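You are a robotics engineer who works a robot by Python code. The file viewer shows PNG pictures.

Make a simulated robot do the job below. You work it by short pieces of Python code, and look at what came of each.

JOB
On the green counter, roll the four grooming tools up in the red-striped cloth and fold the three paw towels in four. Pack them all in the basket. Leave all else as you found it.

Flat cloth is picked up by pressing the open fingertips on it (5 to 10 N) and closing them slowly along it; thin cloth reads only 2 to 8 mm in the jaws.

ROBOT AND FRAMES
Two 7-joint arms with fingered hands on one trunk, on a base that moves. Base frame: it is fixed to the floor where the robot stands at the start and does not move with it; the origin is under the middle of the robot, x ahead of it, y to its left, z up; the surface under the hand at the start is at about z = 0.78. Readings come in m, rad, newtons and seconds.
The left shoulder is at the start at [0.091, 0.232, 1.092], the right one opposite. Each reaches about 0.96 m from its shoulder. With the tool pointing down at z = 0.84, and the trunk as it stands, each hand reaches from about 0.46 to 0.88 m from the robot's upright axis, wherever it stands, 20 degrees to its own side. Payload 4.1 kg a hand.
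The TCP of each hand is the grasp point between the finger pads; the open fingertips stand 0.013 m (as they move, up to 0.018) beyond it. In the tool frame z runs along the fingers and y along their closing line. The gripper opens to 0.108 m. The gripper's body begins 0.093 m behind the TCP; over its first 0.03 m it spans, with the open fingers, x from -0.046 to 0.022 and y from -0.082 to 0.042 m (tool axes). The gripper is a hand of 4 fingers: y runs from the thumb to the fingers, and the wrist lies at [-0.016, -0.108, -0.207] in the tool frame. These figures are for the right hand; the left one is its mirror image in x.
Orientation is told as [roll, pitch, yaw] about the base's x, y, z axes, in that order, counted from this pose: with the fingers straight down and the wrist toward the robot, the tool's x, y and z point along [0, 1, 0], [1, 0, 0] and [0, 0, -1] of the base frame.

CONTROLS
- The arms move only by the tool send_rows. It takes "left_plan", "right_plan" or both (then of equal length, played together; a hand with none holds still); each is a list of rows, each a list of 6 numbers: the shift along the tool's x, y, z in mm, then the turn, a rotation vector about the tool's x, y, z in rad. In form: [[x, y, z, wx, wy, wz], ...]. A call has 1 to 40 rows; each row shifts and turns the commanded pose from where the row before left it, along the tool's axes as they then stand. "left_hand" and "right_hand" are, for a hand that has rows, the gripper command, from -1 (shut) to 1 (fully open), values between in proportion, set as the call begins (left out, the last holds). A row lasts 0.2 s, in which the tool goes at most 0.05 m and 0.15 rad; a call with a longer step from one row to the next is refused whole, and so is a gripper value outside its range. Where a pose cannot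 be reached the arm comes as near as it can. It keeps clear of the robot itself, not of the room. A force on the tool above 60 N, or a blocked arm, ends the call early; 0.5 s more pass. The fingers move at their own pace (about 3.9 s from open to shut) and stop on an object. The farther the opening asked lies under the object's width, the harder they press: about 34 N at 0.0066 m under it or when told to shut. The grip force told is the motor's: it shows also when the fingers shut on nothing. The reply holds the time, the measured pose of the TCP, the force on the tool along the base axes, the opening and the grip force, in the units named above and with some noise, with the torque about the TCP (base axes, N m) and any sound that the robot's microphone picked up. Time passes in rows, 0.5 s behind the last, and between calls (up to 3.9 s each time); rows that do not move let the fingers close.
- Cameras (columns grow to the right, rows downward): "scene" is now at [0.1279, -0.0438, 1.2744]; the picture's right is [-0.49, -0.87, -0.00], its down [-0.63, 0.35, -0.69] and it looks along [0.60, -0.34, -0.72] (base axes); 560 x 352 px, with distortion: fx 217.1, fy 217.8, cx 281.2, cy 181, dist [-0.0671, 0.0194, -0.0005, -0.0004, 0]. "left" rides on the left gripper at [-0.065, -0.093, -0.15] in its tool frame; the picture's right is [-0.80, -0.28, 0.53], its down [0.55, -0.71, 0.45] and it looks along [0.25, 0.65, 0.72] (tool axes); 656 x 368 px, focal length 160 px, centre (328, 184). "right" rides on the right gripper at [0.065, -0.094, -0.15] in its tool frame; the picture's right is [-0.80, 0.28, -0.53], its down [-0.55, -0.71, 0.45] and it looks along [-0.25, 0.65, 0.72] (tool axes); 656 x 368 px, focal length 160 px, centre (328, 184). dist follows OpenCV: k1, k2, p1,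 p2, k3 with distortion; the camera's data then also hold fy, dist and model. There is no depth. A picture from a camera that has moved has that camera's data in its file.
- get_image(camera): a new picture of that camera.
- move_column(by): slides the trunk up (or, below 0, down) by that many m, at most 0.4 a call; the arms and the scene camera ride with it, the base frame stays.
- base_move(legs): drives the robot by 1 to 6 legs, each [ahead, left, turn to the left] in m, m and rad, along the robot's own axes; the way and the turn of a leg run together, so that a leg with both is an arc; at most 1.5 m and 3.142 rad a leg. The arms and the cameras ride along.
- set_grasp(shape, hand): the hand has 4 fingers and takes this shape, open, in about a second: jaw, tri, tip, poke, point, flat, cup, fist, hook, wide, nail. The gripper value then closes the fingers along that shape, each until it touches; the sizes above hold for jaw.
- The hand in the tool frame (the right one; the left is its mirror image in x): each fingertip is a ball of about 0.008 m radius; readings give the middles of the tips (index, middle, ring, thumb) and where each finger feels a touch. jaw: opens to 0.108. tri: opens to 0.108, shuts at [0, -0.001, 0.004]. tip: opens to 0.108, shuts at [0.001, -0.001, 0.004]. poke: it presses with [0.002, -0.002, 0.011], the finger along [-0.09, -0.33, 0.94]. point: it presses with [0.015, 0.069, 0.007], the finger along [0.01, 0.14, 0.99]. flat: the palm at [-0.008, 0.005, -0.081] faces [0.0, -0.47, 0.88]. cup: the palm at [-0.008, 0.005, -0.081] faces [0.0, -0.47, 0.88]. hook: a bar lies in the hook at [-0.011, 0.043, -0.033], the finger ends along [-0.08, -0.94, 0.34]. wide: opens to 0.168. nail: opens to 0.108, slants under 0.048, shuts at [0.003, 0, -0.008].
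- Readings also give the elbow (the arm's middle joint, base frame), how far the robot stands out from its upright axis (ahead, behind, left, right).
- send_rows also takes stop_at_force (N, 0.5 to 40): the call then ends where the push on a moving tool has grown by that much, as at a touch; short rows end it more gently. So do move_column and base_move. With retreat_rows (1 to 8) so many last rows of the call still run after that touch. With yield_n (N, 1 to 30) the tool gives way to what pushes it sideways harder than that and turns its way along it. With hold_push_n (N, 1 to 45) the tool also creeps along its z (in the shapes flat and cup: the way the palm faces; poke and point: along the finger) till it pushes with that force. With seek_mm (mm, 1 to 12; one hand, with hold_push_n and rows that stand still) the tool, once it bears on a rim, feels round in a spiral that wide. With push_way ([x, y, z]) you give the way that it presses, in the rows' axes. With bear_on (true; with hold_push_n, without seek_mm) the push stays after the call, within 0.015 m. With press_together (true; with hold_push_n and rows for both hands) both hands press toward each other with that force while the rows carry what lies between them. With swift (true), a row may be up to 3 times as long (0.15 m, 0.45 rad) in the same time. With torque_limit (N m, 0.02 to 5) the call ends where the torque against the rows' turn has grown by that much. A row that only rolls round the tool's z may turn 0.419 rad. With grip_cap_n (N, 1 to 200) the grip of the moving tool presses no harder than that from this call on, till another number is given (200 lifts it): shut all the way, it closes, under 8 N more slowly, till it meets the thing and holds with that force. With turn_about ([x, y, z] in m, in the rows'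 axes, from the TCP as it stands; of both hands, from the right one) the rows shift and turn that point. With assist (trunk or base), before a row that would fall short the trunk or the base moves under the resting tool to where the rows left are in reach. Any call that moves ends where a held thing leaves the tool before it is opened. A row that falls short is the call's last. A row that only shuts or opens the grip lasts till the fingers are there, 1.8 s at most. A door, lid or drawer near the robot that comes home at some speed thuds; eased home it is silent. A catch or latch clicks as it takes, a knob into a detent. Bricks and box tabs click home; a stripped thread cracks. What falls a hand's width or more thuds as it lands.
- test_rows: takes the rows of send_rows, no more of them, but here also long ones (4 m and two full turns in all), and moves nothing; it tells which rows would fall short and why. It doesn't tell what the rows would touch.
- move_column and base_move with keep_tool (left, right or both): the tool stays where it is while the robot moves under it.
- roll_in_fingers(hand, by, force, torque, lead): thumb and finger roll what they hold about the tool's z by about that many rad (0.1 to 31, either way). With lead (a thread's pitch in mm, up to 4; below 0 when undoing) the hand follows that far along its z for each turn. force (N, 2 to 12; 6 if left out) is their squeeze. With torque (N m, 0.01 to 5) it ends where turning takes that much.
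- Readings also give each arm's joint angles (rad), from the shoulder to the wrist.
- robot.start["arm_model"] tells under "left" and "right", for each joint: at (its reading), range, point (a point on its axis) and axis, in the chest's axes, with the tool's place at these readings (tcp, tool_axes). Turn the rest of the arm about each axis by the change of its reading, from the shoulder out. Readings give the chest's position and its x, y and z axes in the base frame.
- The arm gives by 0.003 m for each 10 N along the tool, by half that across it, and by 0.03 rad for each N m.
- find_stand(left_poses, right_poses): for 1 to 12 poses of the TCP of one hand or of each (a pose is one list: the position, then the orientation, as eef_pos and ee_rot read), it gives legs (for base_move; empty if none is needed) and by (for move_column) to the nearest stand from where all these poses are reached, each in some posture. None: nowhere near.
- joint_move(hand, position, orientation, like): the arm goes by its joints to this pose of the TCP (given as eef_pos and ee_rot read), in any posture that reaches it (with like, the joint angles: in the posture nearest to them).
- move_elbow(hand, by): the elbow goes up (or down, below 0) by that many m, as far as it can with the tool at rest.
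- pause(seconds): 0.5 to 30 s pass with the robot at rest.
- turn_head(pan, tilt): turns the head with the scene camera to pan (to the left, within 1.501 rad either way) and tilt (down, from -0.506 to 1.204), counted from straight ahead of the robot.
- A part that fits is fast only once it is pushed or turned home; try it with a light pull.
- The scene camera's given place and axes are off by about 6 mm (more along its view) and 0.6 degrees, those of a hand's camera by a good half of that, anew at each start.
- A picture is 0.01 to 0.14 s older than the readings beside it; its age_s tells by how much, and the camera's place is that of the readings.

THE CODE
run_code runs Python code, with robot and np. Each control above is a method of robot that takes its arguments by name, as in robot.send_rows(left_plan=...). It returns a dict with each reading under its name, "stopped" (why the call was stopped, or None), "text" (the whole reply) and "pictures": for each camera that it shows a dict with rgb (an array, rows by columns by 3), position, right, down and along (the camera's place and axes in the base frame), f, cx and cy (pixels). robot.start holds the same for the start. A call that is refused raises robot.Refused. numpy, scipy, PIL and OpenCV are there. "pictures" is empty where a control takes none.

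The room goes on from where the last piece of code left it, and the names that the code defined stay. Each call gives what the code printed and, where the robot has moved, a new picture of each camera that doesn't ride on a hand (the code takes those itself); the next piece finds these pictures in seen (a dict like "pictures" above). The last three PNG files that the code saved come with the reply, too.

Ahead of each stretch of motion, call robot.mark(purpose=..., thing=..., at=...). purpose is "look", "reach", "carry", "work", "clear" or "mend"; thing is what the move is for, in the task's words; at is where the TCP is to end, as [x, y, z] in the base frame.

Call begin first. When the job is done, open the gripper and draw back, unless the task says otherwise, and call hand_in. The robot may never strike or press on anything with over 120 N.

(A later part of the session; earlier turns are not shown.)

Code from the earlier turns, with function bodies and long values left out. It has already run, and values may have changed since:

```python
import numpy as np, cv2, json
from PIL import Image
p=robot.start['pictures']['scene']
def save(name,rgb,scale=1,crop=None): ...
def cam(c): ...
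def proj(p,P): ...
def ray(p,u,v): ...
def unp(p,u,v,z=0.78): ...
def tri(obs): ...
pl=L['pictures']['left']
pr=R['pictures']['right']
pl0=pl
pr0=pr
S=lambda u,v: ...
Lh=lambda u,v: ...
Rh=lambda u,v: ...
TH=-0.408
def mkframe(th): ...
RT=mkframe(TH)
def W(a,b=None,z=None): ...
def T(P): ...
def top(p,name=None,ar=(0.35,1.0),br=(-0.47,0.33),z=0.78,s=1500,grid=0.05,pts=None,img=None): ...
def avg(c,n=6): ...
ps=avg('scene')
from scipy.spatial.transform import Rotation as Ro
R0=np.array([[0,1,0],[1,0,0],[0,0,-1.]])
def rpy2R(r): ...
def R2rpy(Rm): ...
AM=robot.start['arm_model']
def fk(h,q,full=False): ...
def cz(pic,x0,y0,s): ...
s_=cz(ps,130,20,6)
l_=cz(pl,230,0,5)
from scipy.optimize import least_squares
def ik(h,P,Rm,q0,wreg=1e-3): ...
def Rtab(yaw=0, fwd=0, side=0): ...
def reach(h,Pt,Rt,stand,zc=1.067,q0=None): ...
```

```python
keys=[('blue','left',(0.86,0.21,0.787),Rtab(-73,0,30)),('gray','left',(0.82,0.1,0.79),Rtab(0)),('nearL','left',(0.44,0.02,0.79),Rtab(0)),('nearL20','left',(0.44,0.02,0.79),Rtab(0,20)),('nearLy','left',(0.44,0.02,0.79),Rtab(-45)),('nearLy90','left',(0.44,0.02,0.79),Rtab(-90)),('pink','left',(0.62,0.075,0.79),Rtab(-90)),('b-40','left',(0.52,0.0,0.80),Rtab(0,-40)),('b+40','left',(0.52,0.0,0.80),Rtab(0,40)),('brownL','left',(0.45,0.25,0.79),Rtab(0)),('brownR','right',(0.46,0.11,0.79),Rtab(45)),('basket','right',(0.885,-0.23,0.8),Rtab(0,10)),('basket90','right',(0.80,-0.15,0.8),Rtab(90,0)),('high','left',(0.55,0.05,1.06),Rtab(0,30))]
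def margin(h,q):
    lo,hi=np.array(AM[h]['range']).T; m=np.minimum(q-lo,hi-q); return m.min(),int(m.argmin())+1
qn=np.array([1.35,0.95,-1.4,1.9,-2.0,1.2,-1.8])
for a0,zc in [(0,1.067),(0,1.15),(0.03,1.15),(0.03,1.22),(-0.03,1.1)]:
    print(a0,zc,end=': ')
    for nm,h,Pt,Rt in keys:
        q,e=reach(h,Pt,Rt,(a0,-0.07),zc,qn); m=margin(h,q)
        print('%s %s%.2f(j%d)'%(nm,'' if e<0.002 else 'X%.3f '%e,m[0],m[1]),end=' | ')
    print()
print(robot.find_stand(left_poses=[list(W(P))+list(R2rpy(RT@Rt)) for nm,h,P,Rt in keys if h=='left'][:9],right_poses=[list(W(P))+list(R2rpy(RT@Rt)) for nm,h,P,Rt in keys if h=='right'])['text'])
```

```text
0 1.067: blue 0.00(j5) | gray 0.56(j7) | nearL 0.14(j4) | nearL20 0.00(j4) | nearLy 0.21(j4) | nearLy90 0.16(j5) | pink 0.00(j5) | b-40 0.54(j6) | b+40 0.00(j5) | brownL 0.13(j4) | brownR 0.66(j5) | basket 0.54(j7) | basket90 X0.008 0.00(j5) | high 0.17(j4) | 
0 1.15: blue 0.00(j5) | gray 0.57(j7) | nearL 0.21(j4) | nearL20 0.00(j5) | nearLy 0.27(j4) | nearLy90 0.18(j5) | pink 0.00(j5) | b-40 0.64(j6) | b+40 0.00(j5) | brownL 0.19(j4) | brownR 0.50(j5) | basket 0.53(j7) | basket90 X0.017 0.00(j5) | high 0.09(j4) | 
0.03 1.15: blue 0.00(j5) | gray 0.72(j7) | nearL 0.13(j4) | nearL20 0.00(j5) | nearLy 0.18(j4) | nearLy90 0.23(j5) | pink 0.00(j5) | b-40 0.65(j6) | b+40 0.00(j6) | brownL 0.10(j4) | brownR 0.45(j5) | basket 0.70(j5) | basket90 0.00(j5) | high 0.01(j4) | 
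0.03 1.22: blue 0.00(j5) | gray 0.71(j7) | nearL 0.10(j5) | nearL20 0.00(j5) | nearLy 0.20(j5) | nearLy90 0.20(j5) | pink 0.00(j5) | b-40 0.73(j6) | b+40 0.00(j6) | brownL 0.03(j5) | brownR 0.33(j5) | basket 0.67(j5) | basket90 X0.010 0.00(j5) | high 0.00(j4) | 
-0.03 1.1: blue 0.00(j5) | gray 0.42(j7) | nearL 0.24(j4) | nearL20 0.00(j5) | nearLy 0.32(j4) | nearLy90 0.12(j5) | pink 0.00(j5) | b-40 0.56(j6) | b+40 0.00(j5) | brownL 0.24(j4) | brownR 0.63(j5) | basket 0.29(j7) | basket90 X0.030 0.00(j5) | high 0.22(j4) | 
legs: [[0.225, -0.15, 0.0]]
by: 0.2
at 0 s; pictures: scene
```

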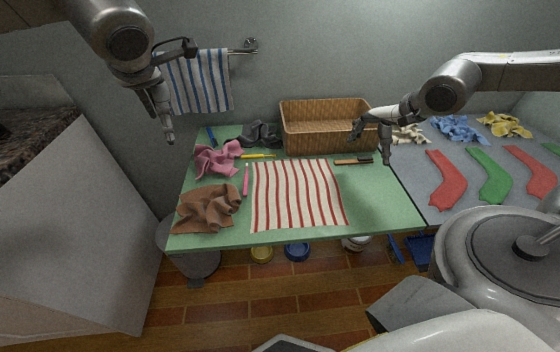

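```python
from scipy.interpolate import PchipInterpolator
ST=dict(robot.start)
def upd(r):
    for k,v in r.items():
        if k not in('pictures',): ST[k]=v
    return r
def R2a(Rm):
    y,p_,s=Ro.from_matrix(Rm@R0.T).as_euler('ZYX',degrees=True); return np.array([y,-p_,s])
def cur(h):
    return np.r_[T(ST[h+'_eef_pos']),R2a(RT.T@rpy2R(ST[h+'_ee_rot']))]
def tips(h):
    c=cur(h); return c[:3]+np.array(ST[h+'_fingertips'])@Rtab(*c[3:]).T
def show(r=None,hs=('left','right')):
    if r is not None:
        print('t',r.get('time'),'stopped:',r.get('stopped'))
        known=('time','left_','right_','trunk','robot x','stands','chest','head')
        ex=[l for l in r['text'].split('\n') if not l.startswith(known) or 'touch' in l or 'mean' in l]
        if ex: print('  >>',' | '.join(ex))
    for h in hs:
        c=cur(h); print(' ',h,c[:3].round(4),c[3:].round(1),'F',T(ST[h+'_wrist_force']).round(1),'w',ST[h+'_grip_width'],'gf',ST[h+'_grip_force'],'q',np.round(ST[h+'_joint angles'],2))
def G(w): return float(np.clip(2*w/0.108-1,-1,1))
def poses2rows(ps_):
    rows=[]
    for A,B in zip(ps_[:-1],ps_[1:]):
        Ra=Rtab(*A[3:]);Rb=Rtab(*B[3:])
        rows.append([float(x) for x in np.r_[Ra.T@(B[:3]-A[:3])*1000,Ro.from_matrix(Ra.T@Rb).as_rotvec()]])
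    return rows
def traj(wp,v=0.035,w=0.12,start=None,ease=True,nmin=2):
    # wp: dict hand-> list of poses (same count); v per row, may be list per segment
    K={h:np.array([cur(h) if not(start and h in start) else start[h]]+[np.array(x,float) for x in l]) for h,l in wp.items()}
    n=len(next(iter(K.values())))-1
    vs=np.broadcast_to(v,(n,))
    dt=np.full(n,1e-3)
    for h,k in K.items():
        for i in range(n):
            ang=Ro.from_matrix(Rtab(*k[i,3:]).T@Rtab(*k[i+1,3:])).magnitude()
            dt[i]=max(dt[i],np.linalg.norm(k[i+1,:3]-k[i,:3])/vs[i],ang/w)
    t=np.r_[0,np.cumsum(dt)]
    N=max(nmin,int(np.ceil(t[-1]+(1.5 if ease else 0))))
    while True:
        if ease and N>=4:
            wt=np.ones(N);wt[0]=wt[-1]=0.4
            if N>=7: wt[1]=wt[-2]=0.8
            u=np.r_[0,np.cumsum(wt)]/wt.sum()
        else: u=np.linspace(0,1,N+1)
        out={h:(PchipInterpolator(t,k,axis=0)(u*t[-1]) if n>1 else k[0]+np.outer(u,k[1]-k[0])) for h,k in K.items()}
        rows={h:poses2rows(o) for h,o in out.items()}
        if all(np.linalg.norm(r[:3])<49 and np.linalg.norm(r[3:])<0.147 for rr in rows.values() for r in rr): return rows,out
        N+=1
def go(left=None,right=None,lw=None,rw=None,v=0.035,w=0.12,test=True,dry=False,start=None,hold=0,ease=True,nmin=2,quiet=False,**kw):
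    wp={}
    if left is not None: wp['left']=left
    if right is not None: wp['right']=right
    rows,out=traj(wp,v,w,start,ease,nmin)
    for h in rows: rows[h]=rows[h]+[[0.]*6]*hold
    N=len(next(iter(rows.values())))
    if N>40: print('too long',N); raise Exception('too long')
    if test or dry:
        tr=robot.test_rows(**{h+'_plan':r for h,r in rows.items()})
        ok=tr['text'].startswith('every row')
        if dry or not ok: print(N,'rows:',tr['text'][:600])
        if dry: return out
        if not ok and test!='warn': raise Exception('not in reach')
    a={h+'_plan':r for h,r in rows.items()}
    if lw is not None: a['left_hand']=G(lw)
    if rw is not None: a['right_hand']=G(rw)
    r=upd(robot.send_rows(**a,**kw))
    if not quiet: show(r,list(rows))
    return r
def still(hs,n,lw=None,rw=None,**kw):
    a={h+'_plan':[[0.]*6]*n for h in hs}
    if lw is not None: a['left_hand']=G(lw)
    if rw is not None: a['right_hand']=G(rw)
    r=upd(robot.send_rows(**a,**kw)); show(r,hs); return r
def mark(purpose,thing,P): robot.mark(purpose=purpose,thing=thing,at=[float(x) for x in W(np.array(P[:3],float))])
mark('reach','grooming tools',cur('right'))
r=upd(robot.base_move(legs=[[0.0,-0.072,-0.408]],keep_tool='both'))
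print(r['text']); show(r)
print(T([ST['robot x, y, heading'][0],ST['robot x, y, heading'][1],0]))
ps=avg('scene'); top(ps,'t_s.png');
```

```text
time: 3.9
left_eef_pos: [0.6213, -0.0295, 1.0168]
left_ee_rot: [0.003, -0.002, 0.0]
left_wrist_force: [-1.0, -1.1, -1.4]
left_moment: [0.1, -0.3, 0.11]
left_grip_width: 0.1076
left_grip_force: 0.1
left_shape: jaw
left_fingertips: [[-0.0087, 0.061, 0.0038], [0.0102, 0.0622, 0.0042], [0.0278, 0.0619, 0.0002], [0.0074, -0.0616, 0.0029]]
left_joint angles: [1.588, 1.408, -1.148, 1.979, -1.829, 1.573, -1.827]
left_elbow: [0.464, 0.316, 1.202]
right_eef_pos: [0.4285, -0.4723, 0.9078]
right_ee_rot: [0.0, 0.002, 0.005]
right_wrist_force: [-1.7, 0.1, 0.7]
right_moment: [-0.1, -0.21, -0.07]
right_grip_width: 0.108
right_grip_force: 0.1
right_shape: jaw
right_fingertips: [[0.0093, 0.0607, 0.0041], [-0.0102, 0.0626, 0.0035], [-0.0277, 0.0621, 0.0003], [-0.0062, -0.0612, 0.0017]]
right_joint angles: [1.517, 1.354, -1.393, 2.021, -1.78, 0.927, -2.424]
right_elbow: [0.057, -0.686, 1.175]
trunk travel left (down, up): [-0.574, 0.366]
robot x, y, heading: [-0.0127, -0.0722, -0.408]
stands out: [0.65, 0.29, 0.62, 0.62]
chest position: [-0.0103, -0.0714, 1.0672]
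chest axes: [[0.9195, -0.393, -0.0038], [0.393, 0.9195, -0.0001], [0.0036, -0.0014, 1.0]]
head pan, tilt: [-0.511, 0.803]
t 3.9 stopped: None
  left [0.582  0.2194 1.0168] [23.4  0.1  0.2] F [-0.5 -1.4 -1.4] w 0.1076 gf 0.1 q [ 1.59  1.41 -1.15  1.98 -1.83  1.57 -1.83]
  right [ 0.5807 -0.2635  0.9078] [23.7 -0.1  0. ] F [-1.6 -0.6  0.7] w 0.108 gf 0.1 q [ 1.52  1.35 -1.39  2.02 -1.78  0.93 -2.42]
[ 0.01698957 -0.07131258  0.        ]
at 4 s; pictures: scene, t_s.png
```

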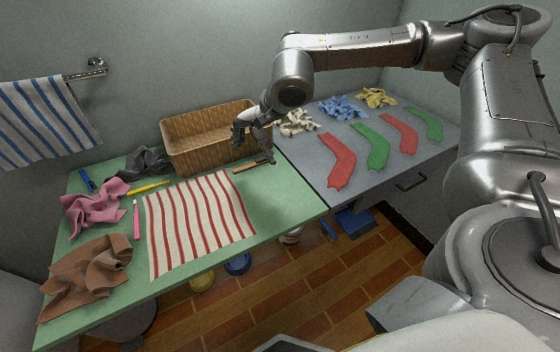

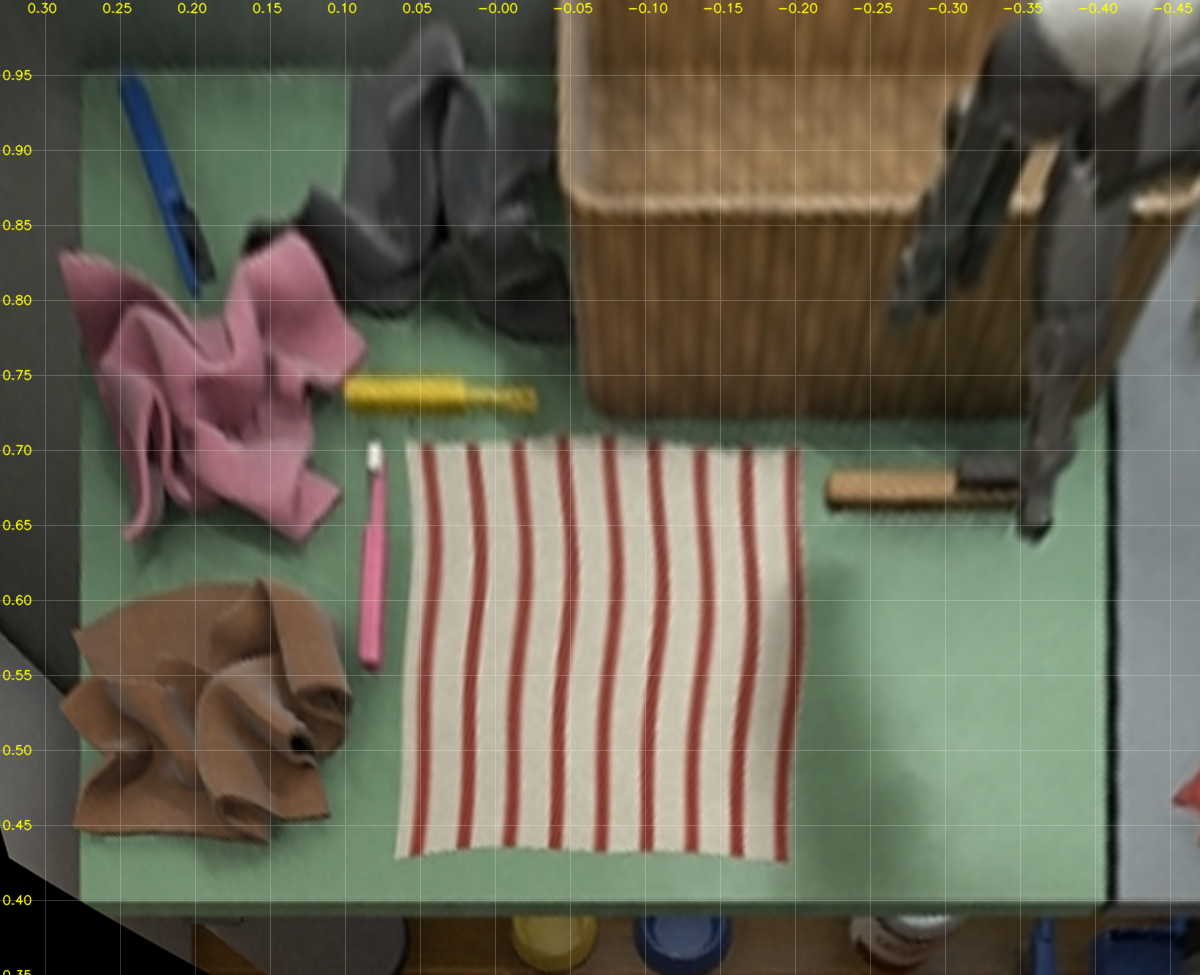

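```python
mark('look','green counter',cur('right'))
r=upd(robot.turn_head(pan=0.0,tilt=0.80))
mark('reach','grooming tools (the two brushes)',(0.645,-0.29,0.83))
go(left=[[0.765,0.195,0.875,-73,0,20]],right=[[0.645,-0.29,0.83,0,3,0]],lw=0.04,rw=0.04)
def look(*cs,n=3):
    global ps,pl,pr
    for c in cs:
        q=avg(c,n)
        if c=='scene': ps=q
        elif c=='left': pl=q
        else: pr=q
look('scene','left','right')
print(tips('left').round(4),tips('right').round(4))
save('l.png',pl['rgb'],2);save('r.png',pr['rgb'],2);save('s.png',ps['rgb'],3.2,(80,0,480,280))
```

```text
16 rows: left hand would fall short: row 10, 11, 12, 13, 14, 15, 16 (row 10: joint 7 at its end (1 is at the shoulder); short by 0.016 m and 0.122 rad; another posture of the arm reaches the last pose; with assist the robot looks for a place from which the rows are in reach)
left fingertips at the last pose, as now bent (base frame): [[0.765, -0.184, 0.869], [0.782, -0.187, 0.875], [0.798, -0.189, 0.885], [0.792, -0.064, 0.876]]
right fingertips at the last pose, as now bent (base frame): [[0.536, -0.538, 0.83], [0.529, -0.556, 0.83], [0.522, -0.572, 0.834], [0.418, -0.504, 0.826]]
Traceback (most recent call last):
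  File "code8", line 5, in <module>
    go(left=[[0.765,0.195,0.875,-73,0,20]],right=[[0.645,-0.29,0.83,0,3,0]],lw=0.04,rw=0.04)
    ~~^^^^^^^^^^^^^^^^^^^^^^^^^^^^^^^^^^^^^^^^^^^^^^^^^^^^^^^^^^^^^^^^^^^^^^^^^^^^^^^^^^^^^^
  File "code7", line 64, in go
    if not ok and test!='warn': raise Exception('not in reach')
                                ^^^^^^^^^^^^^^^^^^^^^^^^^^^^^^^
Exception: not in reach
at 5 s; pictures: scene
```

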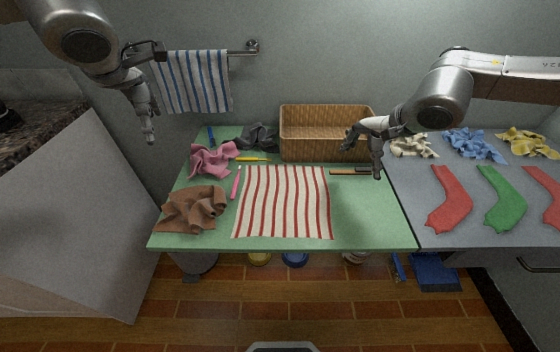

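```python
def chest():
    C=RT.T@np.array(ST['chest axes']).T; return T(ST['chest position']),C
def toC(pose):
    o,C=chest(); pose=np.array(pose,float); return C.T@(pose[:3]-o),C.T@Rtab(*pose[3:])
def qcur(h): return np.array(ST[h+'_joint angles'])
rng=np.random.default_rng(0)
def sols(h,pose,n=40):
    lo,hi=np.array(AM[h]['range']).T;out=[]
    P,Rm=toC(pose);o,C=chest()
    for i in range(n):
        q,e=ik(h,P,Rm,rng.uniform(lo,hi),1e-4)
        if e<0.002: out.append(np.r_[q,C@fk(h,q,True)[2][3]+o])
    return np.array(sorted(out,key=lambda x:(np.sign(x[5]),x[2])))
np.set_printoptions(linewidth=200,suppress=True,precision=3)
for pose in ([0.835,0.203,0.788,-73,0,20],[0.835,0.203,0.788,107,0,-20],[0.62,0.075,0.788,-90,0,0],[0.62,0.075,0.788,90,0,0]):
    print(pose);print(sols('left',pose,16).round(2))
print('right pink');print(sols('right',[0.62,0.075,0.788,90,0,0],16).round(2))
for y in (23,0,-20,-40,-60,-73):
    P,Rm=toC([0.7,0.2,0.9,y,0,0]);q,e=ik('left',P,Rm,qcur('left'));print(y,q.round(2),round(e,3))
```

```text
[0.835, 0.203, 0.788, -73, 0, 20]
[[ 1.78  0.62 -2.56  0.86 -2.69 -0.68 -1.92  0.47  0.25  1.17]
 [ 1.76  0.66 -2.44  0.9  -2.86 -0.64 -1.84  0.47  0.26  1.17]
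 [ 1.76  0.66 -2.44  0.9  -2.86 -0.64 -1.84  0.47  0.26  1.17]
 [ 1.76  0.66 -2.44  0.9  -2.86 -0.64 -1.84  0.47  0.26  1.17]
 [ 1.19  0.88 -1.11  1.22  1.71 -0.84 -0.96  0.42  0.38  1.03]
 [ 0.94  0.61 -0.4   1.19  1.18 -1.26 -1.02  0.42  0.33  0.92]
 [ 0.92  0.53 -0.26  1.17  1.07 -1.34 -1.07  0.42  0.31  0.9 ]
 [ 1.67  0.11  2.23  0.77 -1.1  -1.29 -2.11  0.49  0.12  1.09]
 [ 1.67  0.11  2.24  0.77 -1.12 -1.28 -2.12  0.49  0.12  1.09]
 [ 1.74  0.21  2.57  0.75 -1.41 -1.15 -2.15  0.49  0.14  1.12]
 [ 1.31  0.88 -1.6   0.84 -0.65  0.74  1.54  0.43  0.37  1.05]
 [ 1.2   0.84 -1.25  0.79 -1.    0.86  1.64  0.43  0.37  1.02]
 [ 1.11  0.79 -0.96  0.76 -1.27  0.97  1.69  0.43  0.36  0.99]
 [ 1.06  0.74 -0.74  0.75 -1.46  1.05  1.7   0.42  0.35  0.97]
 [ 0.97  0.57 -0.2   0.76 -1.96  1.26  1.68  0.42  0.32  0.93]
 [ 1.67  0.06  2.37  1.18  2.09  1.34  0.62  0.48  0.1   1.08]]
[0.835, 0.203, 0.788, 107, 0, -20]
[[ 1.57  0.48 -1.93  0.99  1.42 -1.52  2.84  0.49  0.21  1.09]
 [ 1.21 -0.07  0.45  0.52 -0.98 -1.62  2.08  0.45  0.08  0.95]
 [ 1.29 -0.15  0.97  0.49 -1.46 -1.49  2.05  0.45  0.06  0.96]
 [ 1.58 -0.18  2.21  0.59 -2.58 -1.18  2.15  0.46  0.02  1.03]
 [ 1.67  0.35 -2.45  0.5  -1.16  1.34 -0.76  0.49  0.16  1.1 ]
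 [ 1.52  0.44 -1.64  0.5  -1.95  1.56 -0.76  0.49  0.19  1.07]
 [ 1.47  0.44 -1.44  0.52 -2.14  1.61 -0.77  0.49  0.2   1.06]
 [ 1.37  0.44 -1.04  0.58 -2.53  1.71 -0.84  0.48  0.21  1.03]
 [ 1.12 -0.03  0.51  0.94  2.11  1.73 -1.44  0.45  0.11  0.92]
 [ 1.76 -0.07  2.36  0.83  0.47  1.04 -1.21  0.47  0.04  1.1 ]]
[0.62, 0.075, 0.788, -90, 0, 0]
[[ 2.01  0.7  -2.45  1.56 -2.85 -0.62 -1.81  0.44  0.25  1.26]
 [ 2.01  0.7  -2.45  1.56 -2.86 -0.61 -1.81  0.44  0.25  1.26]
 [ 2.01  0.7  -2.45  1.56 -2.86 -0.61 -1.81  0.44  0.25  1.26]
 [ 1.53  1.04 -1.66  1.81  2.16 -0.69 -0.84  0.41  0.4   1.14]
 [ 1.21  1.03 -1.22  1.84  1.87 -0.93 -0.67  0.39  0.42  1.05]
 [ 0.91  0.88 -0.78  1.84  1.64 -1.25 -0.6   0.38  0.41  0.95]
 [ 1.34  1.02 -1.59  1.48 -0.84  0.84  1.91  0.41  0.41  1.08]
 [ 1.99 -0.23  2.57  1.83  1.77  1.62  0.37  0.43 -0.04  1.15]]
[0.62, 0.075, 0.788, 90, 0, 0]
[[ 2.05  0.41 -2.3   1.8   1.92 -1.21  2.96  0.45  0.13  1.25]
 [ 2.05  0.41 -2.3   1.8   1.92 -1.22  2.96  0.45  0.14  1.25]
 [ 1.7   0.59 -1.83  1.4  -1.58  1.68 -0.49  0.48  0.23  1.15]
 [ 1.7   0.59 -1.83  1.4  -1.58  1.68 -0.49  0.48  0.23  1.15]
 [ 1.69  0.59 -1.82  1.4  -1.59  1.69 -0.49  0.48  0.23  1.15]]
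right pink
[[ 2.1   0.13 -2.37  1.24 -2.63 -0.55 -1.53  0.44 -0.16  1.23]
 [ 1.09  0.27 -0.88  1.56  1.26 -1.27 -0.3   0.45 -0.31  0.92]
 [ 1.05  0.23 -0.81  1.55  1.2  -1.34 -0.32  0.45 -0.3   0.9 ]
 [ 1.02  0.19 -0.77  1.55  1.17 -1.38 -0.34  0.44 -0.3   0.89]
 [ 0.89 -0.06 -0.45  1.51  0.88 -1.66 -0.51  0.4  -0.22  0.84]
 [ 1.75  0.41 -2.07  1.3  -0.27  0.48  1.93  0.49 -0.29  1.15]
 [ 1.69  0.42 -1.96  1.26 -0.48  0.54  2.06  0.49 -0.3   1.13]
 [ 1.6   0.43 -1.79  1.21 -0.74  0.63  2.21  0.49 -0.32  1.1 ]
 [ 1.56  0.43 -1.71  1.2  -0.85  0.67  2.26  0.49 -0.32  1.09]
 [ 1.38  0.4  -1.35  1.15 -1.25  0.89  2.41  0.49 -0.33  1.02]]
23 [ 1.44  1.14 -1.25  1.65 -2.05  1.37 -1.87] 0.0
0 [ 1.37  1.21 -1.21  1.64 -1.91  1.11 -2.32] 0.0
-20 [ 1.26  1.23 -1.11  1.56 -1.69  0.98 -2.85] 0.0
-40 [ 1.46  1.28 -1.45  1.62 -1.57  0.76 -3.  ] 0.041
-60 [ 1.98  1.21 -2.23  1.74 -1.57  0.27 -3.  ] 0.092
-73 [ 2.09  0.86 -2.57  1.29 -2.86 -0.88 -1.61] 0.01
at 5 s; pictures: none, as the robot has not moved
```

```python
def hpts(h,pose):
    s=1 if h=='right' else -1
    pts=dict(cam=[s*0.065,-0.094,-0.15],wrist=[-s*0.016,-0.108,-0.207],k_in=[s*0.025,0.045,-0.10],k_out=[-s*0.051,0.045,-0.10],t_in=[s*0.025,-0.082,-0.11],t_out=[-s*0.051,-0.082,-0.11],idx=[s*0.009,0.015,0.004],mid=[-s*0.01,0.015,0.004],ring=[-s*0.028,0.015,0],thumb=[0,-0.015,0.003])
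    pose=np.array(pose,float);Rm=Rtab(*pose[3:])
    return {k:(pose[:3]+Rm@np.array(v)).round(3) for k,v in pts.items()}
for pose in ([0.838,0.204,0.795,107,0,-22],[0.838,0.204,0.795,107,0,-28],[0.838,0.204,0.795,100,0,-22]):
    print(pose,hpts('left',pose))
go(left=[[0.76,0.18,0.88,107,0,-25],[0.80,0.193,0.85,107,0,-25],[0.838,0.204,0.795,107,0,-25]],dry=True);
```

```text
[0.838, 0.204, 0.795, 107, 0, -22] {'cam': array([0.869, 0.115, 0.958]), 'wrist': array([0.781, 0.074, 0.981]), 'k_in': array([0.811, 0.243, 0.897]), 'k_out': array([0.744, 0.222, 0.869]), 't_in': array([0.845, 0.12 , 0.906]), 't_out': array([0.777, 0.1  , 0.878]), 'idx': array([0.843, 0.221, 0.795]), 'mid': array([0.826, 0.216, 0.788]), 'ring': array([0.809, 0.211, 0.785]), 'thumb': array([0.843, 0.19 , 0.792])}
[0.838, 0.204, 0.795, 107, 0, -28] {'cam': array([0.853, 0.11 , 0.958]), 'wrist': array([0.763, 0.068, 0.97 ]), 'k_in': array([0.801, 0.24 , 0.895]), 'k_out': array([0.737, 0.22 , 0.859]), 't_in': array([0.834, 0.117, 0.904]), 't_out': array([0.77 , 0.097, 0.868]), 'idx': array([0.843, 0.221, 0.796]), 'mid': array([0.827, 0.216, 0.787]), 'ring': array([0.81 , 0.211, 0.782]), 'thumb': array([0.844, 0.19 , 0.792])}
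[0.838, 0.204, 0.795, 100, 0, -22] {'cam': array([0.858, 0.112, 0.958]), 'wrist': array([0.766, 0.082, 0.981]), 'k_in': array([0.816, 0.246, 0.897]), 'k_out': array([0.747, 0.234, 0.869]), 't_in': array([0.834, 0.12 , 0.906]), 't_out': array([0.765, 0.108, 0.878]), 'idx': array([0.845, 0.22 , 0.795]), 'mid': array([0.828, 0.217, 0.788]), 'ring': array([0.81 , 0.214, 0.785]), 'thumb': array([0.842, 0.189, 0.792])}
25 rows: every row is in reach
left fingertips at the last pose, as now bent (base frame): [[0.866, -0.086, 0.796], [0.849, -0.083, 0.788], [0.831, -0.081, 0.784], [0.837, -0.205, 0.791]]
at 5 s; pictures: scene
```

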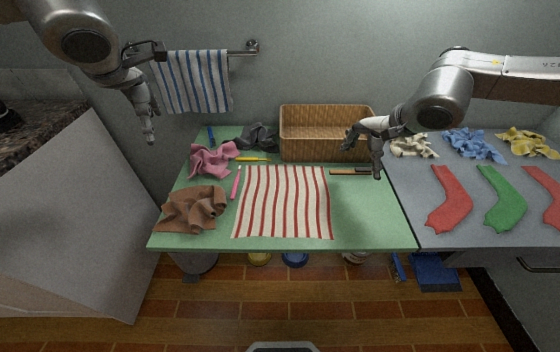

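```python
def look(*cs,n=3):
    global ps,pl,pr
    for c in cs:
        q=avg(c,n)
        if c=='scene': ps=q
        elif c=='left': pl=q
        else: pr=q
mark('reach','grooming tools (the two brushes)',(0.645,-0.29,0.83))
go(left=[[0.775,0.187,0.865,102,0,-27]],right=[[0.645,-0.29,0.83,0,3,0]],lw=0.04,rw=0.04)
look('scene','left','right')
print(tips('left').round(4),tips('right').round(4))
save('l.png',pl['rgb'],2);save('r.png',pr['rgb'],2);save('s.png',ps['rgb'],3.2,(80,0,480,280))
```

```text
t 9.1 stopped: None
  >> left joints allow a turn about the tool's z of: [3.491, -4.363] | right joints allow a turn about the tool's z of: [5.411, -0.524]
  left [0.774 0.186 0.865] [101.9  -0.1 -27. ] F [ 0.4 -0.6 -0.3] w 0.0389 gf 0.0 q [ 1.49  0.74 -1.35  1.23 -2.21  1.83 -0.5 ]
  right [ 0.644 -0.291  0.831] [ 0.2  3.  -0.2] F [-0.7  0.2  0. ] w 0.0389 gf 0.1 q [ 1.41  1.21 -1.42  1.92 -2.16  1.06 -1.91]
[[0.778 0.214 0.865]
 [0.761 0.213 0.857]
 [0.745 0.209 0.853]
 [0.779 0.159 0.862]] [[ 0.673 -0.282  0.829]
 [ 0.673 -0.302  0.829]
 [ 0.673 -0.318  0.833]
 [ 0.617 -0.293  0.827]]
at 9 s; pictures: scene, l.png, r.png, s.png
```

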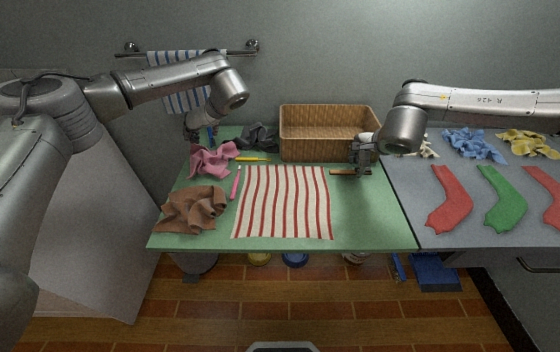

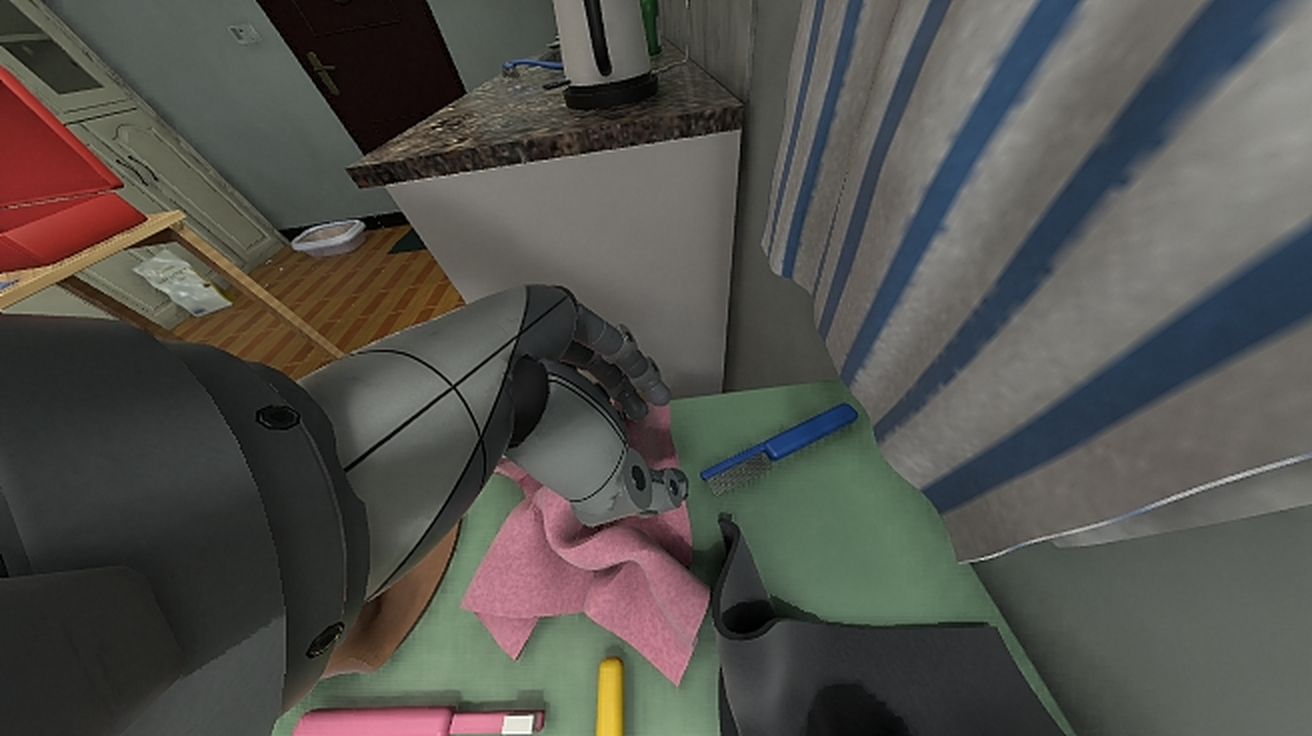

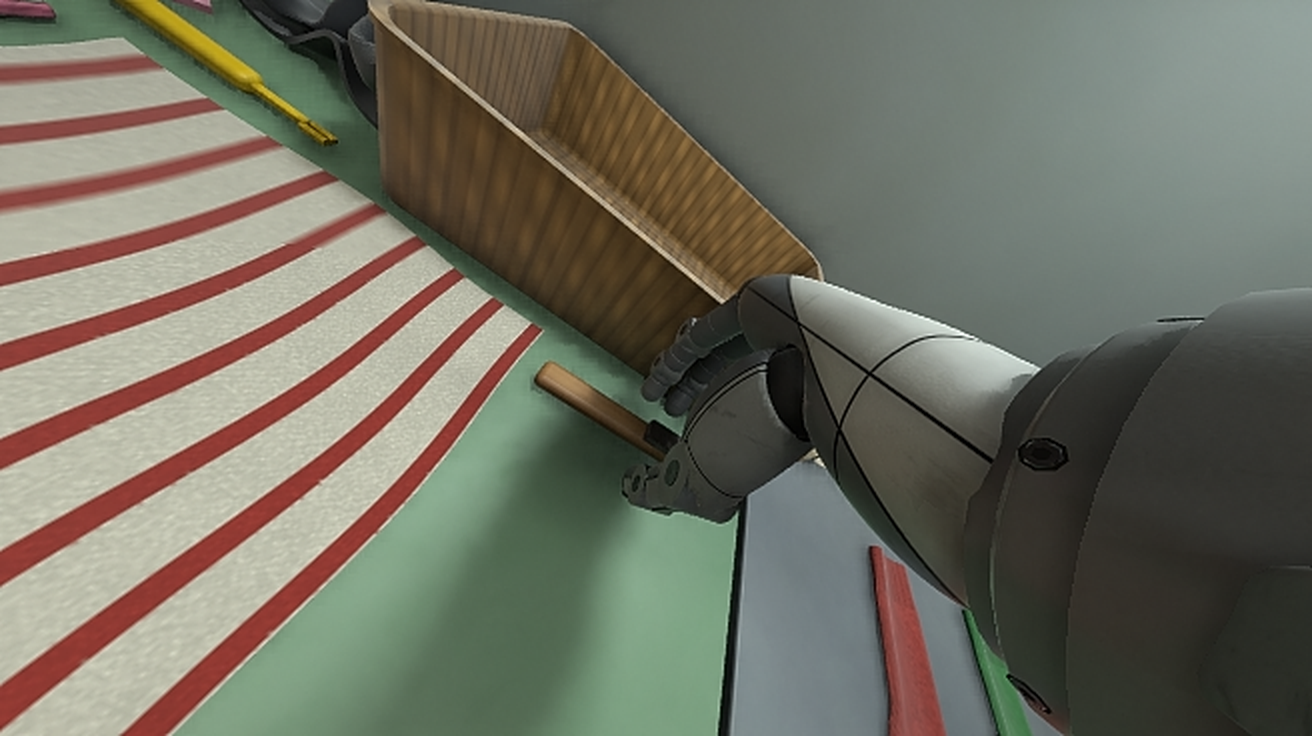

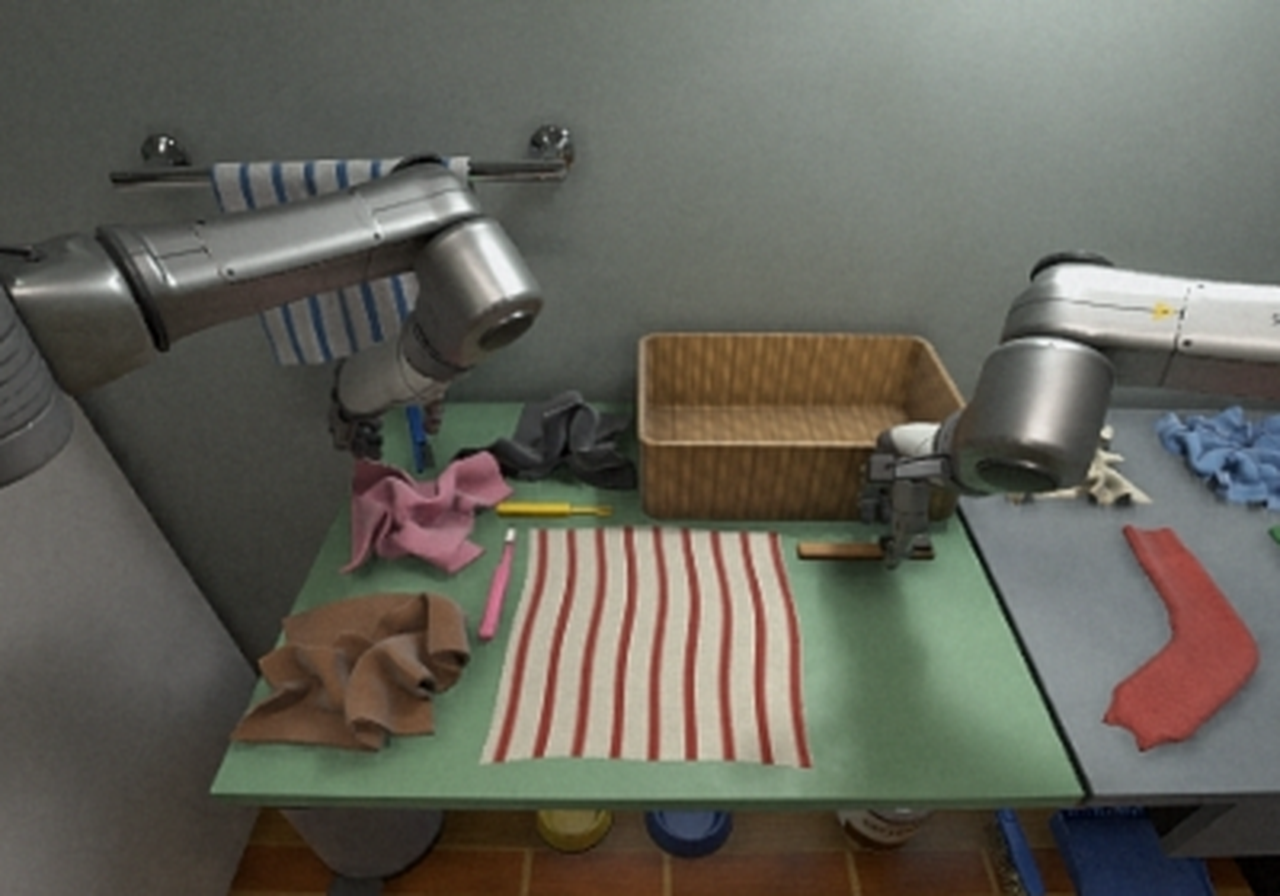

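```python
top(pl,'t_l.png',ar=(0.66,0.98),br=(0.02,0.32),s=3200,z=0.785,grid=0.02)
top(pr,'t_r.png',ar=(0.58,0.80),br=(-0.38,0.12),s=2600,z=0.785,grid=0.02)
a=Image.fromarray(pl['rgb']).crop((335,185,445,260)).resize((1100,750),Image.LANCZOS)
b=Image.fromarray(pr['rgb']).crop((255,165,365,240)).resize((1100,750),Image.LANCZOS)
im=Image.new('RGB',(1100,1500));im.paste(a,(0,0));im.paste(b,(0,750));im.save('z.png')
pl1=pl;pr1=pr
```

```text
at 9 s; pictures: t_l.png, t_r.png, z.png
```

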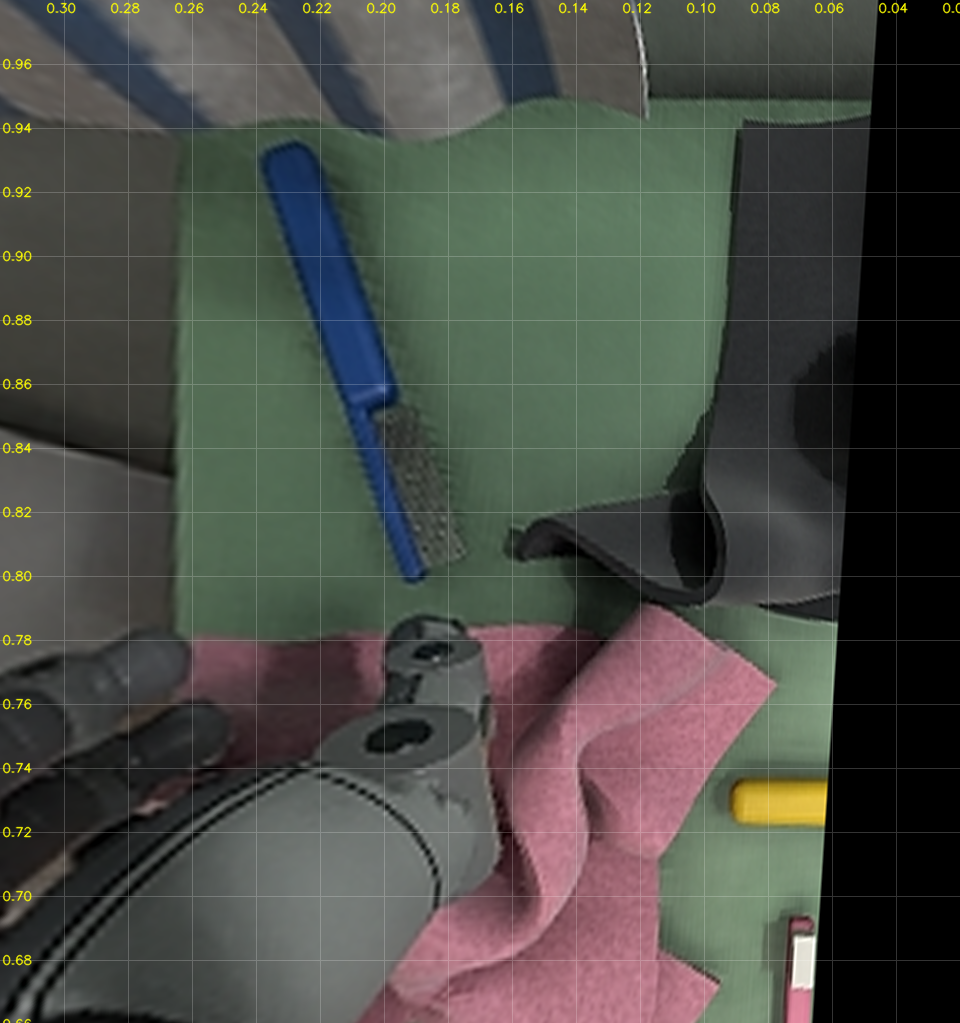

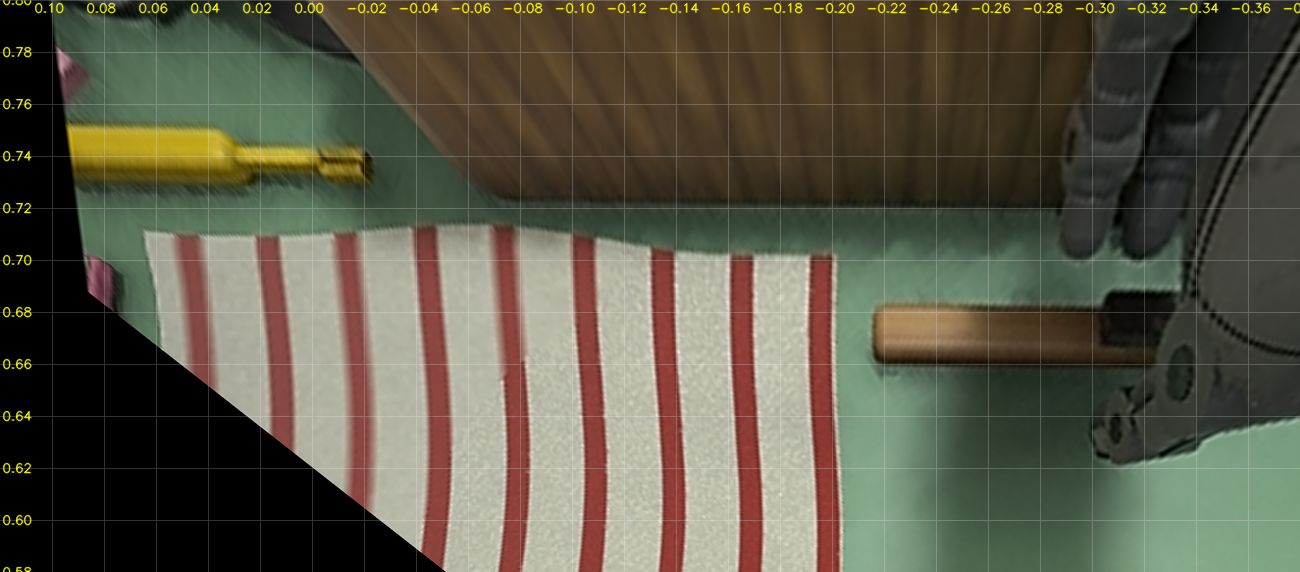

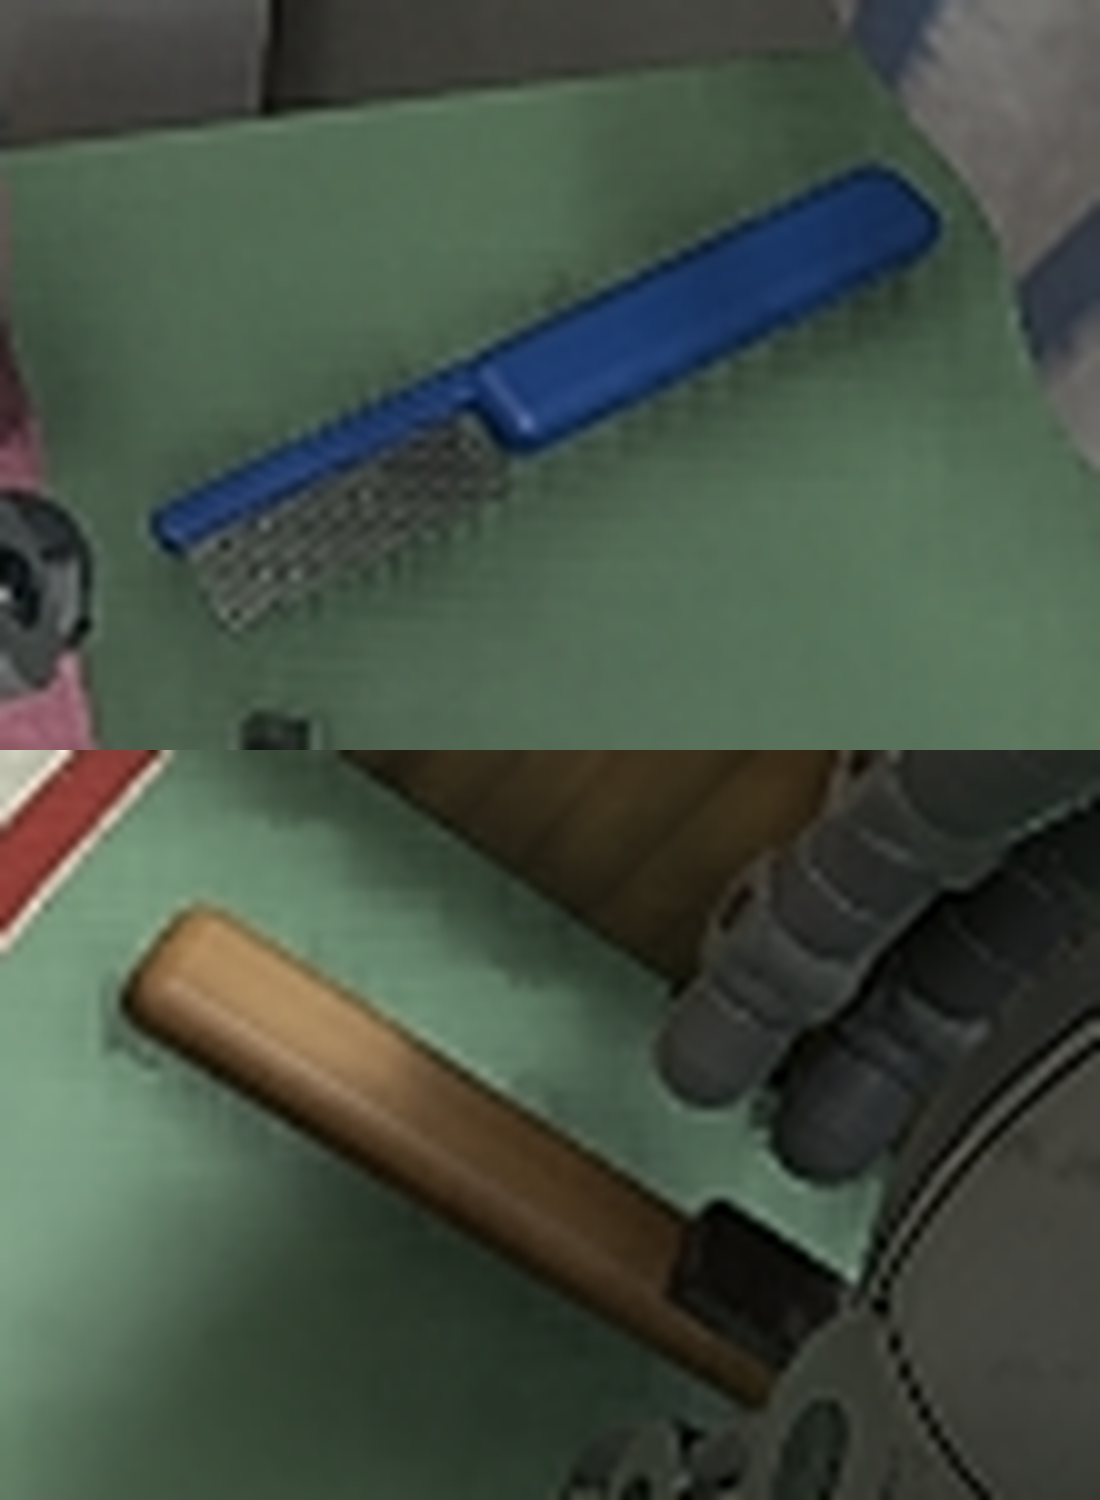

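```python
mark('reach','wooden brush',(0.666,-0.283,0.791))
go(right=[[0.664,-0.284,0.812,0,4,0],[0.666,-0.283,0.802,0,4,0]],v=0.015)
r=go(right=[[0.666,-0.283,0.782,0,4,0]],v=0.004,ease=False,stop_at_force=5)
print(r['text'][:1500]); print(tips('right').round(4))
look('right'); save('r.png',pr['rgb'],5,(230,120,450,290))
```

```text
t 10.5 stopped: None
  >> right joints allow a turn about the tool's z of: [5.411, -0.524]
  right [ 0.666 -0.282  0.802] [-0.2  3.8  0.2] F [-0.6  0.8  1.8] w 0.0389 gf 0.0 q [ 1.37  1.14 -1.42  1.85 -2.23  1.03 -1.88]
t 11.8 stopped: stopped in row 4 (right hand): the force on the tool changed by as much as was asked; the commanded pose now lies on the row's line, as far along as the tool got
  >> right_touch: [-, -, -, [0.0026, -0.032, 0.0128]] | right joints allow a turn about the tool's z of: [5.411, -0.524] | stopped in row 4 (right hand): the force on the tool changed by as much as was asked; the commanded pose now lies on the row's line, as far along as the tool got
  right [ 0.666 -0.283  0.795] [-0.2  3.8  0.3] F [ 0.1 -0.2  2. ] w 0.0392 gf 0.1 q [ 1.36  1.14 -1.42  1.85 -2.24  1.02 -1.87]
time: 11.8
left_eef_pos: [0.7848, -0.136, 0.8653]
left_ee_rot: [-0.471, 0.002, 1.37]
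left_wrist_force: [-0.2, -0.6, -0.4]
left_moment: [0.08, -0.18, 0.22]
left_grip_width: 0.0389
left_grip_force: 0.1
left_shape: jaw
left_fingertips: [[-0.0082, 0.0261, 0.0043], [0.0101, 0.0289, 0.0045], [0.0268, 0.0282, 0.0006], [0.0028, -0.0281, 0.003]]
left_joint angles: [1.489, 0.738, -1.346, 1.227, -2.211, 1.829, -0.501]
left_elbow: [0.545, 0.092, 1.105]
right_eef_pos: [0.4989, -0.5242, 0.7955]
right_ee_rot: [0.005, -0.066, -0.412]
right_wrist_force: [0.0, -0.2, 2.0]
right_moment: [-0.07, 0.18, 0.11]
right_grip_width: 0.0392
right_grip_force: 0.1
right_shape: jaw
right_fingertips: [[0.009, 0.0282, 0.0038], [-0.0107, 0.0282, 0.0039], [-0.0266, 0.0283, 0.0], [-0.0016, -0.0279, 0.0027]]
right_touch: [-, -, -, [0.0026, -0.032, 0.0128]]
right_joint angles: [1.36, 1.14, -1.424, 1.85, -2.241, 1.023, -1.874]
right_elbow: [0.124, -0.675, 1.111]
right joints allow a turn about the tool's z of: [5.411, -0.524]
trunk travel left (down, up): [-0.574, 0.366]
robot x, y, heading: [-0.0127, -0.0722, -0.408]
stands out: [0.78, 0.29, 0.44, 0.58]
chest position: [-0.0096, -0.0724, 1.0674]
chest axes: [[0.9196, -0.3928, -0.0048], [0.3928, 0.9196, 0.0005], [0.0042, -0.0024, 1.0]]
head pan, tilt: [-0.002, 0.801]
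stopped in row 4 (right hand): the force on the tool changed by as much as was asked; the commanded pose now lies on the row's line, as far along as the tool got
[[ 0.694 -0.274  0.794]
 [ 0.694 -0.294  0.793]
 [ 0.694 -0.31   0.797]
 [ 0.638 -0.285  0.791]]
at 12 s; pictures: scene, r.png
```

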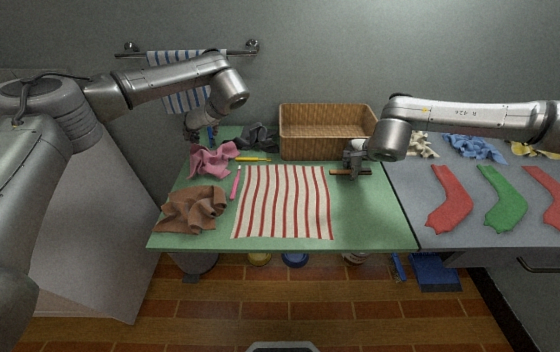

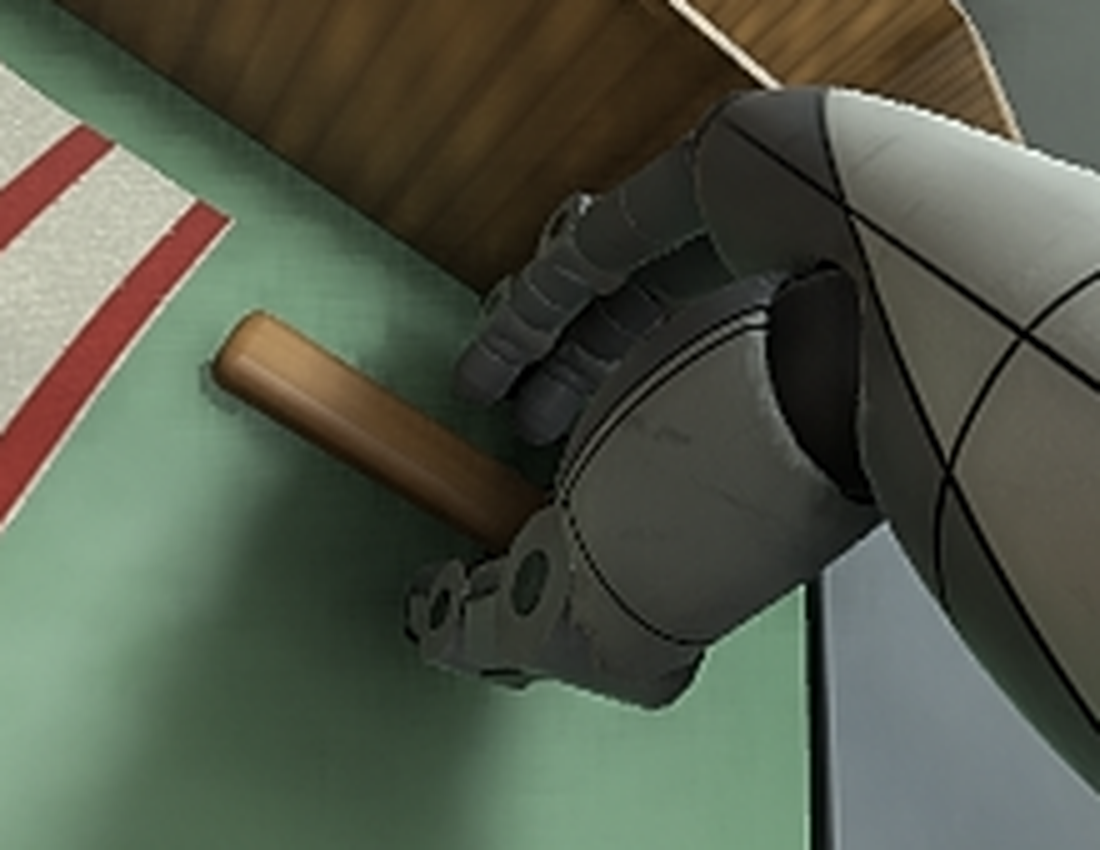

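```python
mark('reach','wooden brush',(0.667,-0.283,0.7935))
go(right=[[0.667,-0.283,0.7938,0,0.5,0]],rw=0.0,nmin=4,hold=3,grip_cap_n=10,ease=False)
print(ST['right_fingertips'],ST.get('right_touch'))
mark('reach','blue comb',cur('left'))
r=upd(robot.set_grasp(shape='tip',hand='left')); show(r); print(ST['left_fingertips'])
look('left','right'); save('l.png',pl['rgb'],3,(180,80,560,330)); save('r.png',pr['rgb'],5,(230,120,450,290))
```

```text
t 13.7 stopped: None
  >> left_mean force: [0.09, -0.78, -0.17] | right_mean force: [0.43, 0.1, 1.93] | right_touch: [[0.0094, 0.01, 0.0043], [-0.009, 0.0094, 0.0041], [-0.0267, 0.0082, 0.0025], [-0.0012, -0.0107, 0.0032]] | right joints allow a turn about the tool's z of: [5.411, -0.524]
  right [ 0.667 -0.282  0.794] [ 0.1  1.  -0.1] F [0.6 0.5 1.5] w 0.0148 gf 10.1 q [ 1.37  1.13 -1.43  1.8  -2.17  1.02 -1.94]
[[0.0091, 0.0141, 0.0044], [-0.0099, 0.0148, 0.0036], [-0.0262, 0.0138, 0.0006], [0.0004, -0.0171, 0.0035]] [[0.0094, 0.01, 0.0043], [-0.009, 0.0094, 0.0041], [-0.0267, 0.0082, 0.0025], [-0.0012, -0.0107, 0.0032]]
t 14.6 stopped: None
  >> right_touch: [[0.0094, 0.0089, 0.0032], [-0.009, 0.009, 0.0045], [-0.0273, 0.0083, 0.0021], [-0.0011, -0.0107, 0.0036]]
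  left [0.774 0.187 0.865] [101.9  -0.1 -27. ] F [ 0.5 -0.7 -0.1] w 0.1026 gf 0.0 q [ 1.49  0.74 -1.35  1.23 -2.21  1.83 -0.5 ]
  right [ 0.667 -0.282  0.794] [ 0.1  1.  -0. ] F [0.3 0.3 1.4] w 0.0144 gf 10.4 q [ 1.37  1.13 -1.43  1.8  -2.17  1.02 -1.94]
[[-0.0004, 0.0569, 0.0049], [0.0098, -0.0039, -0.0481], [0.0271, -0.0067, -0.0553], [0.0079, -0.0609, 0.0022]]
at 15 s; pictures: scene, l.png, r.png
```

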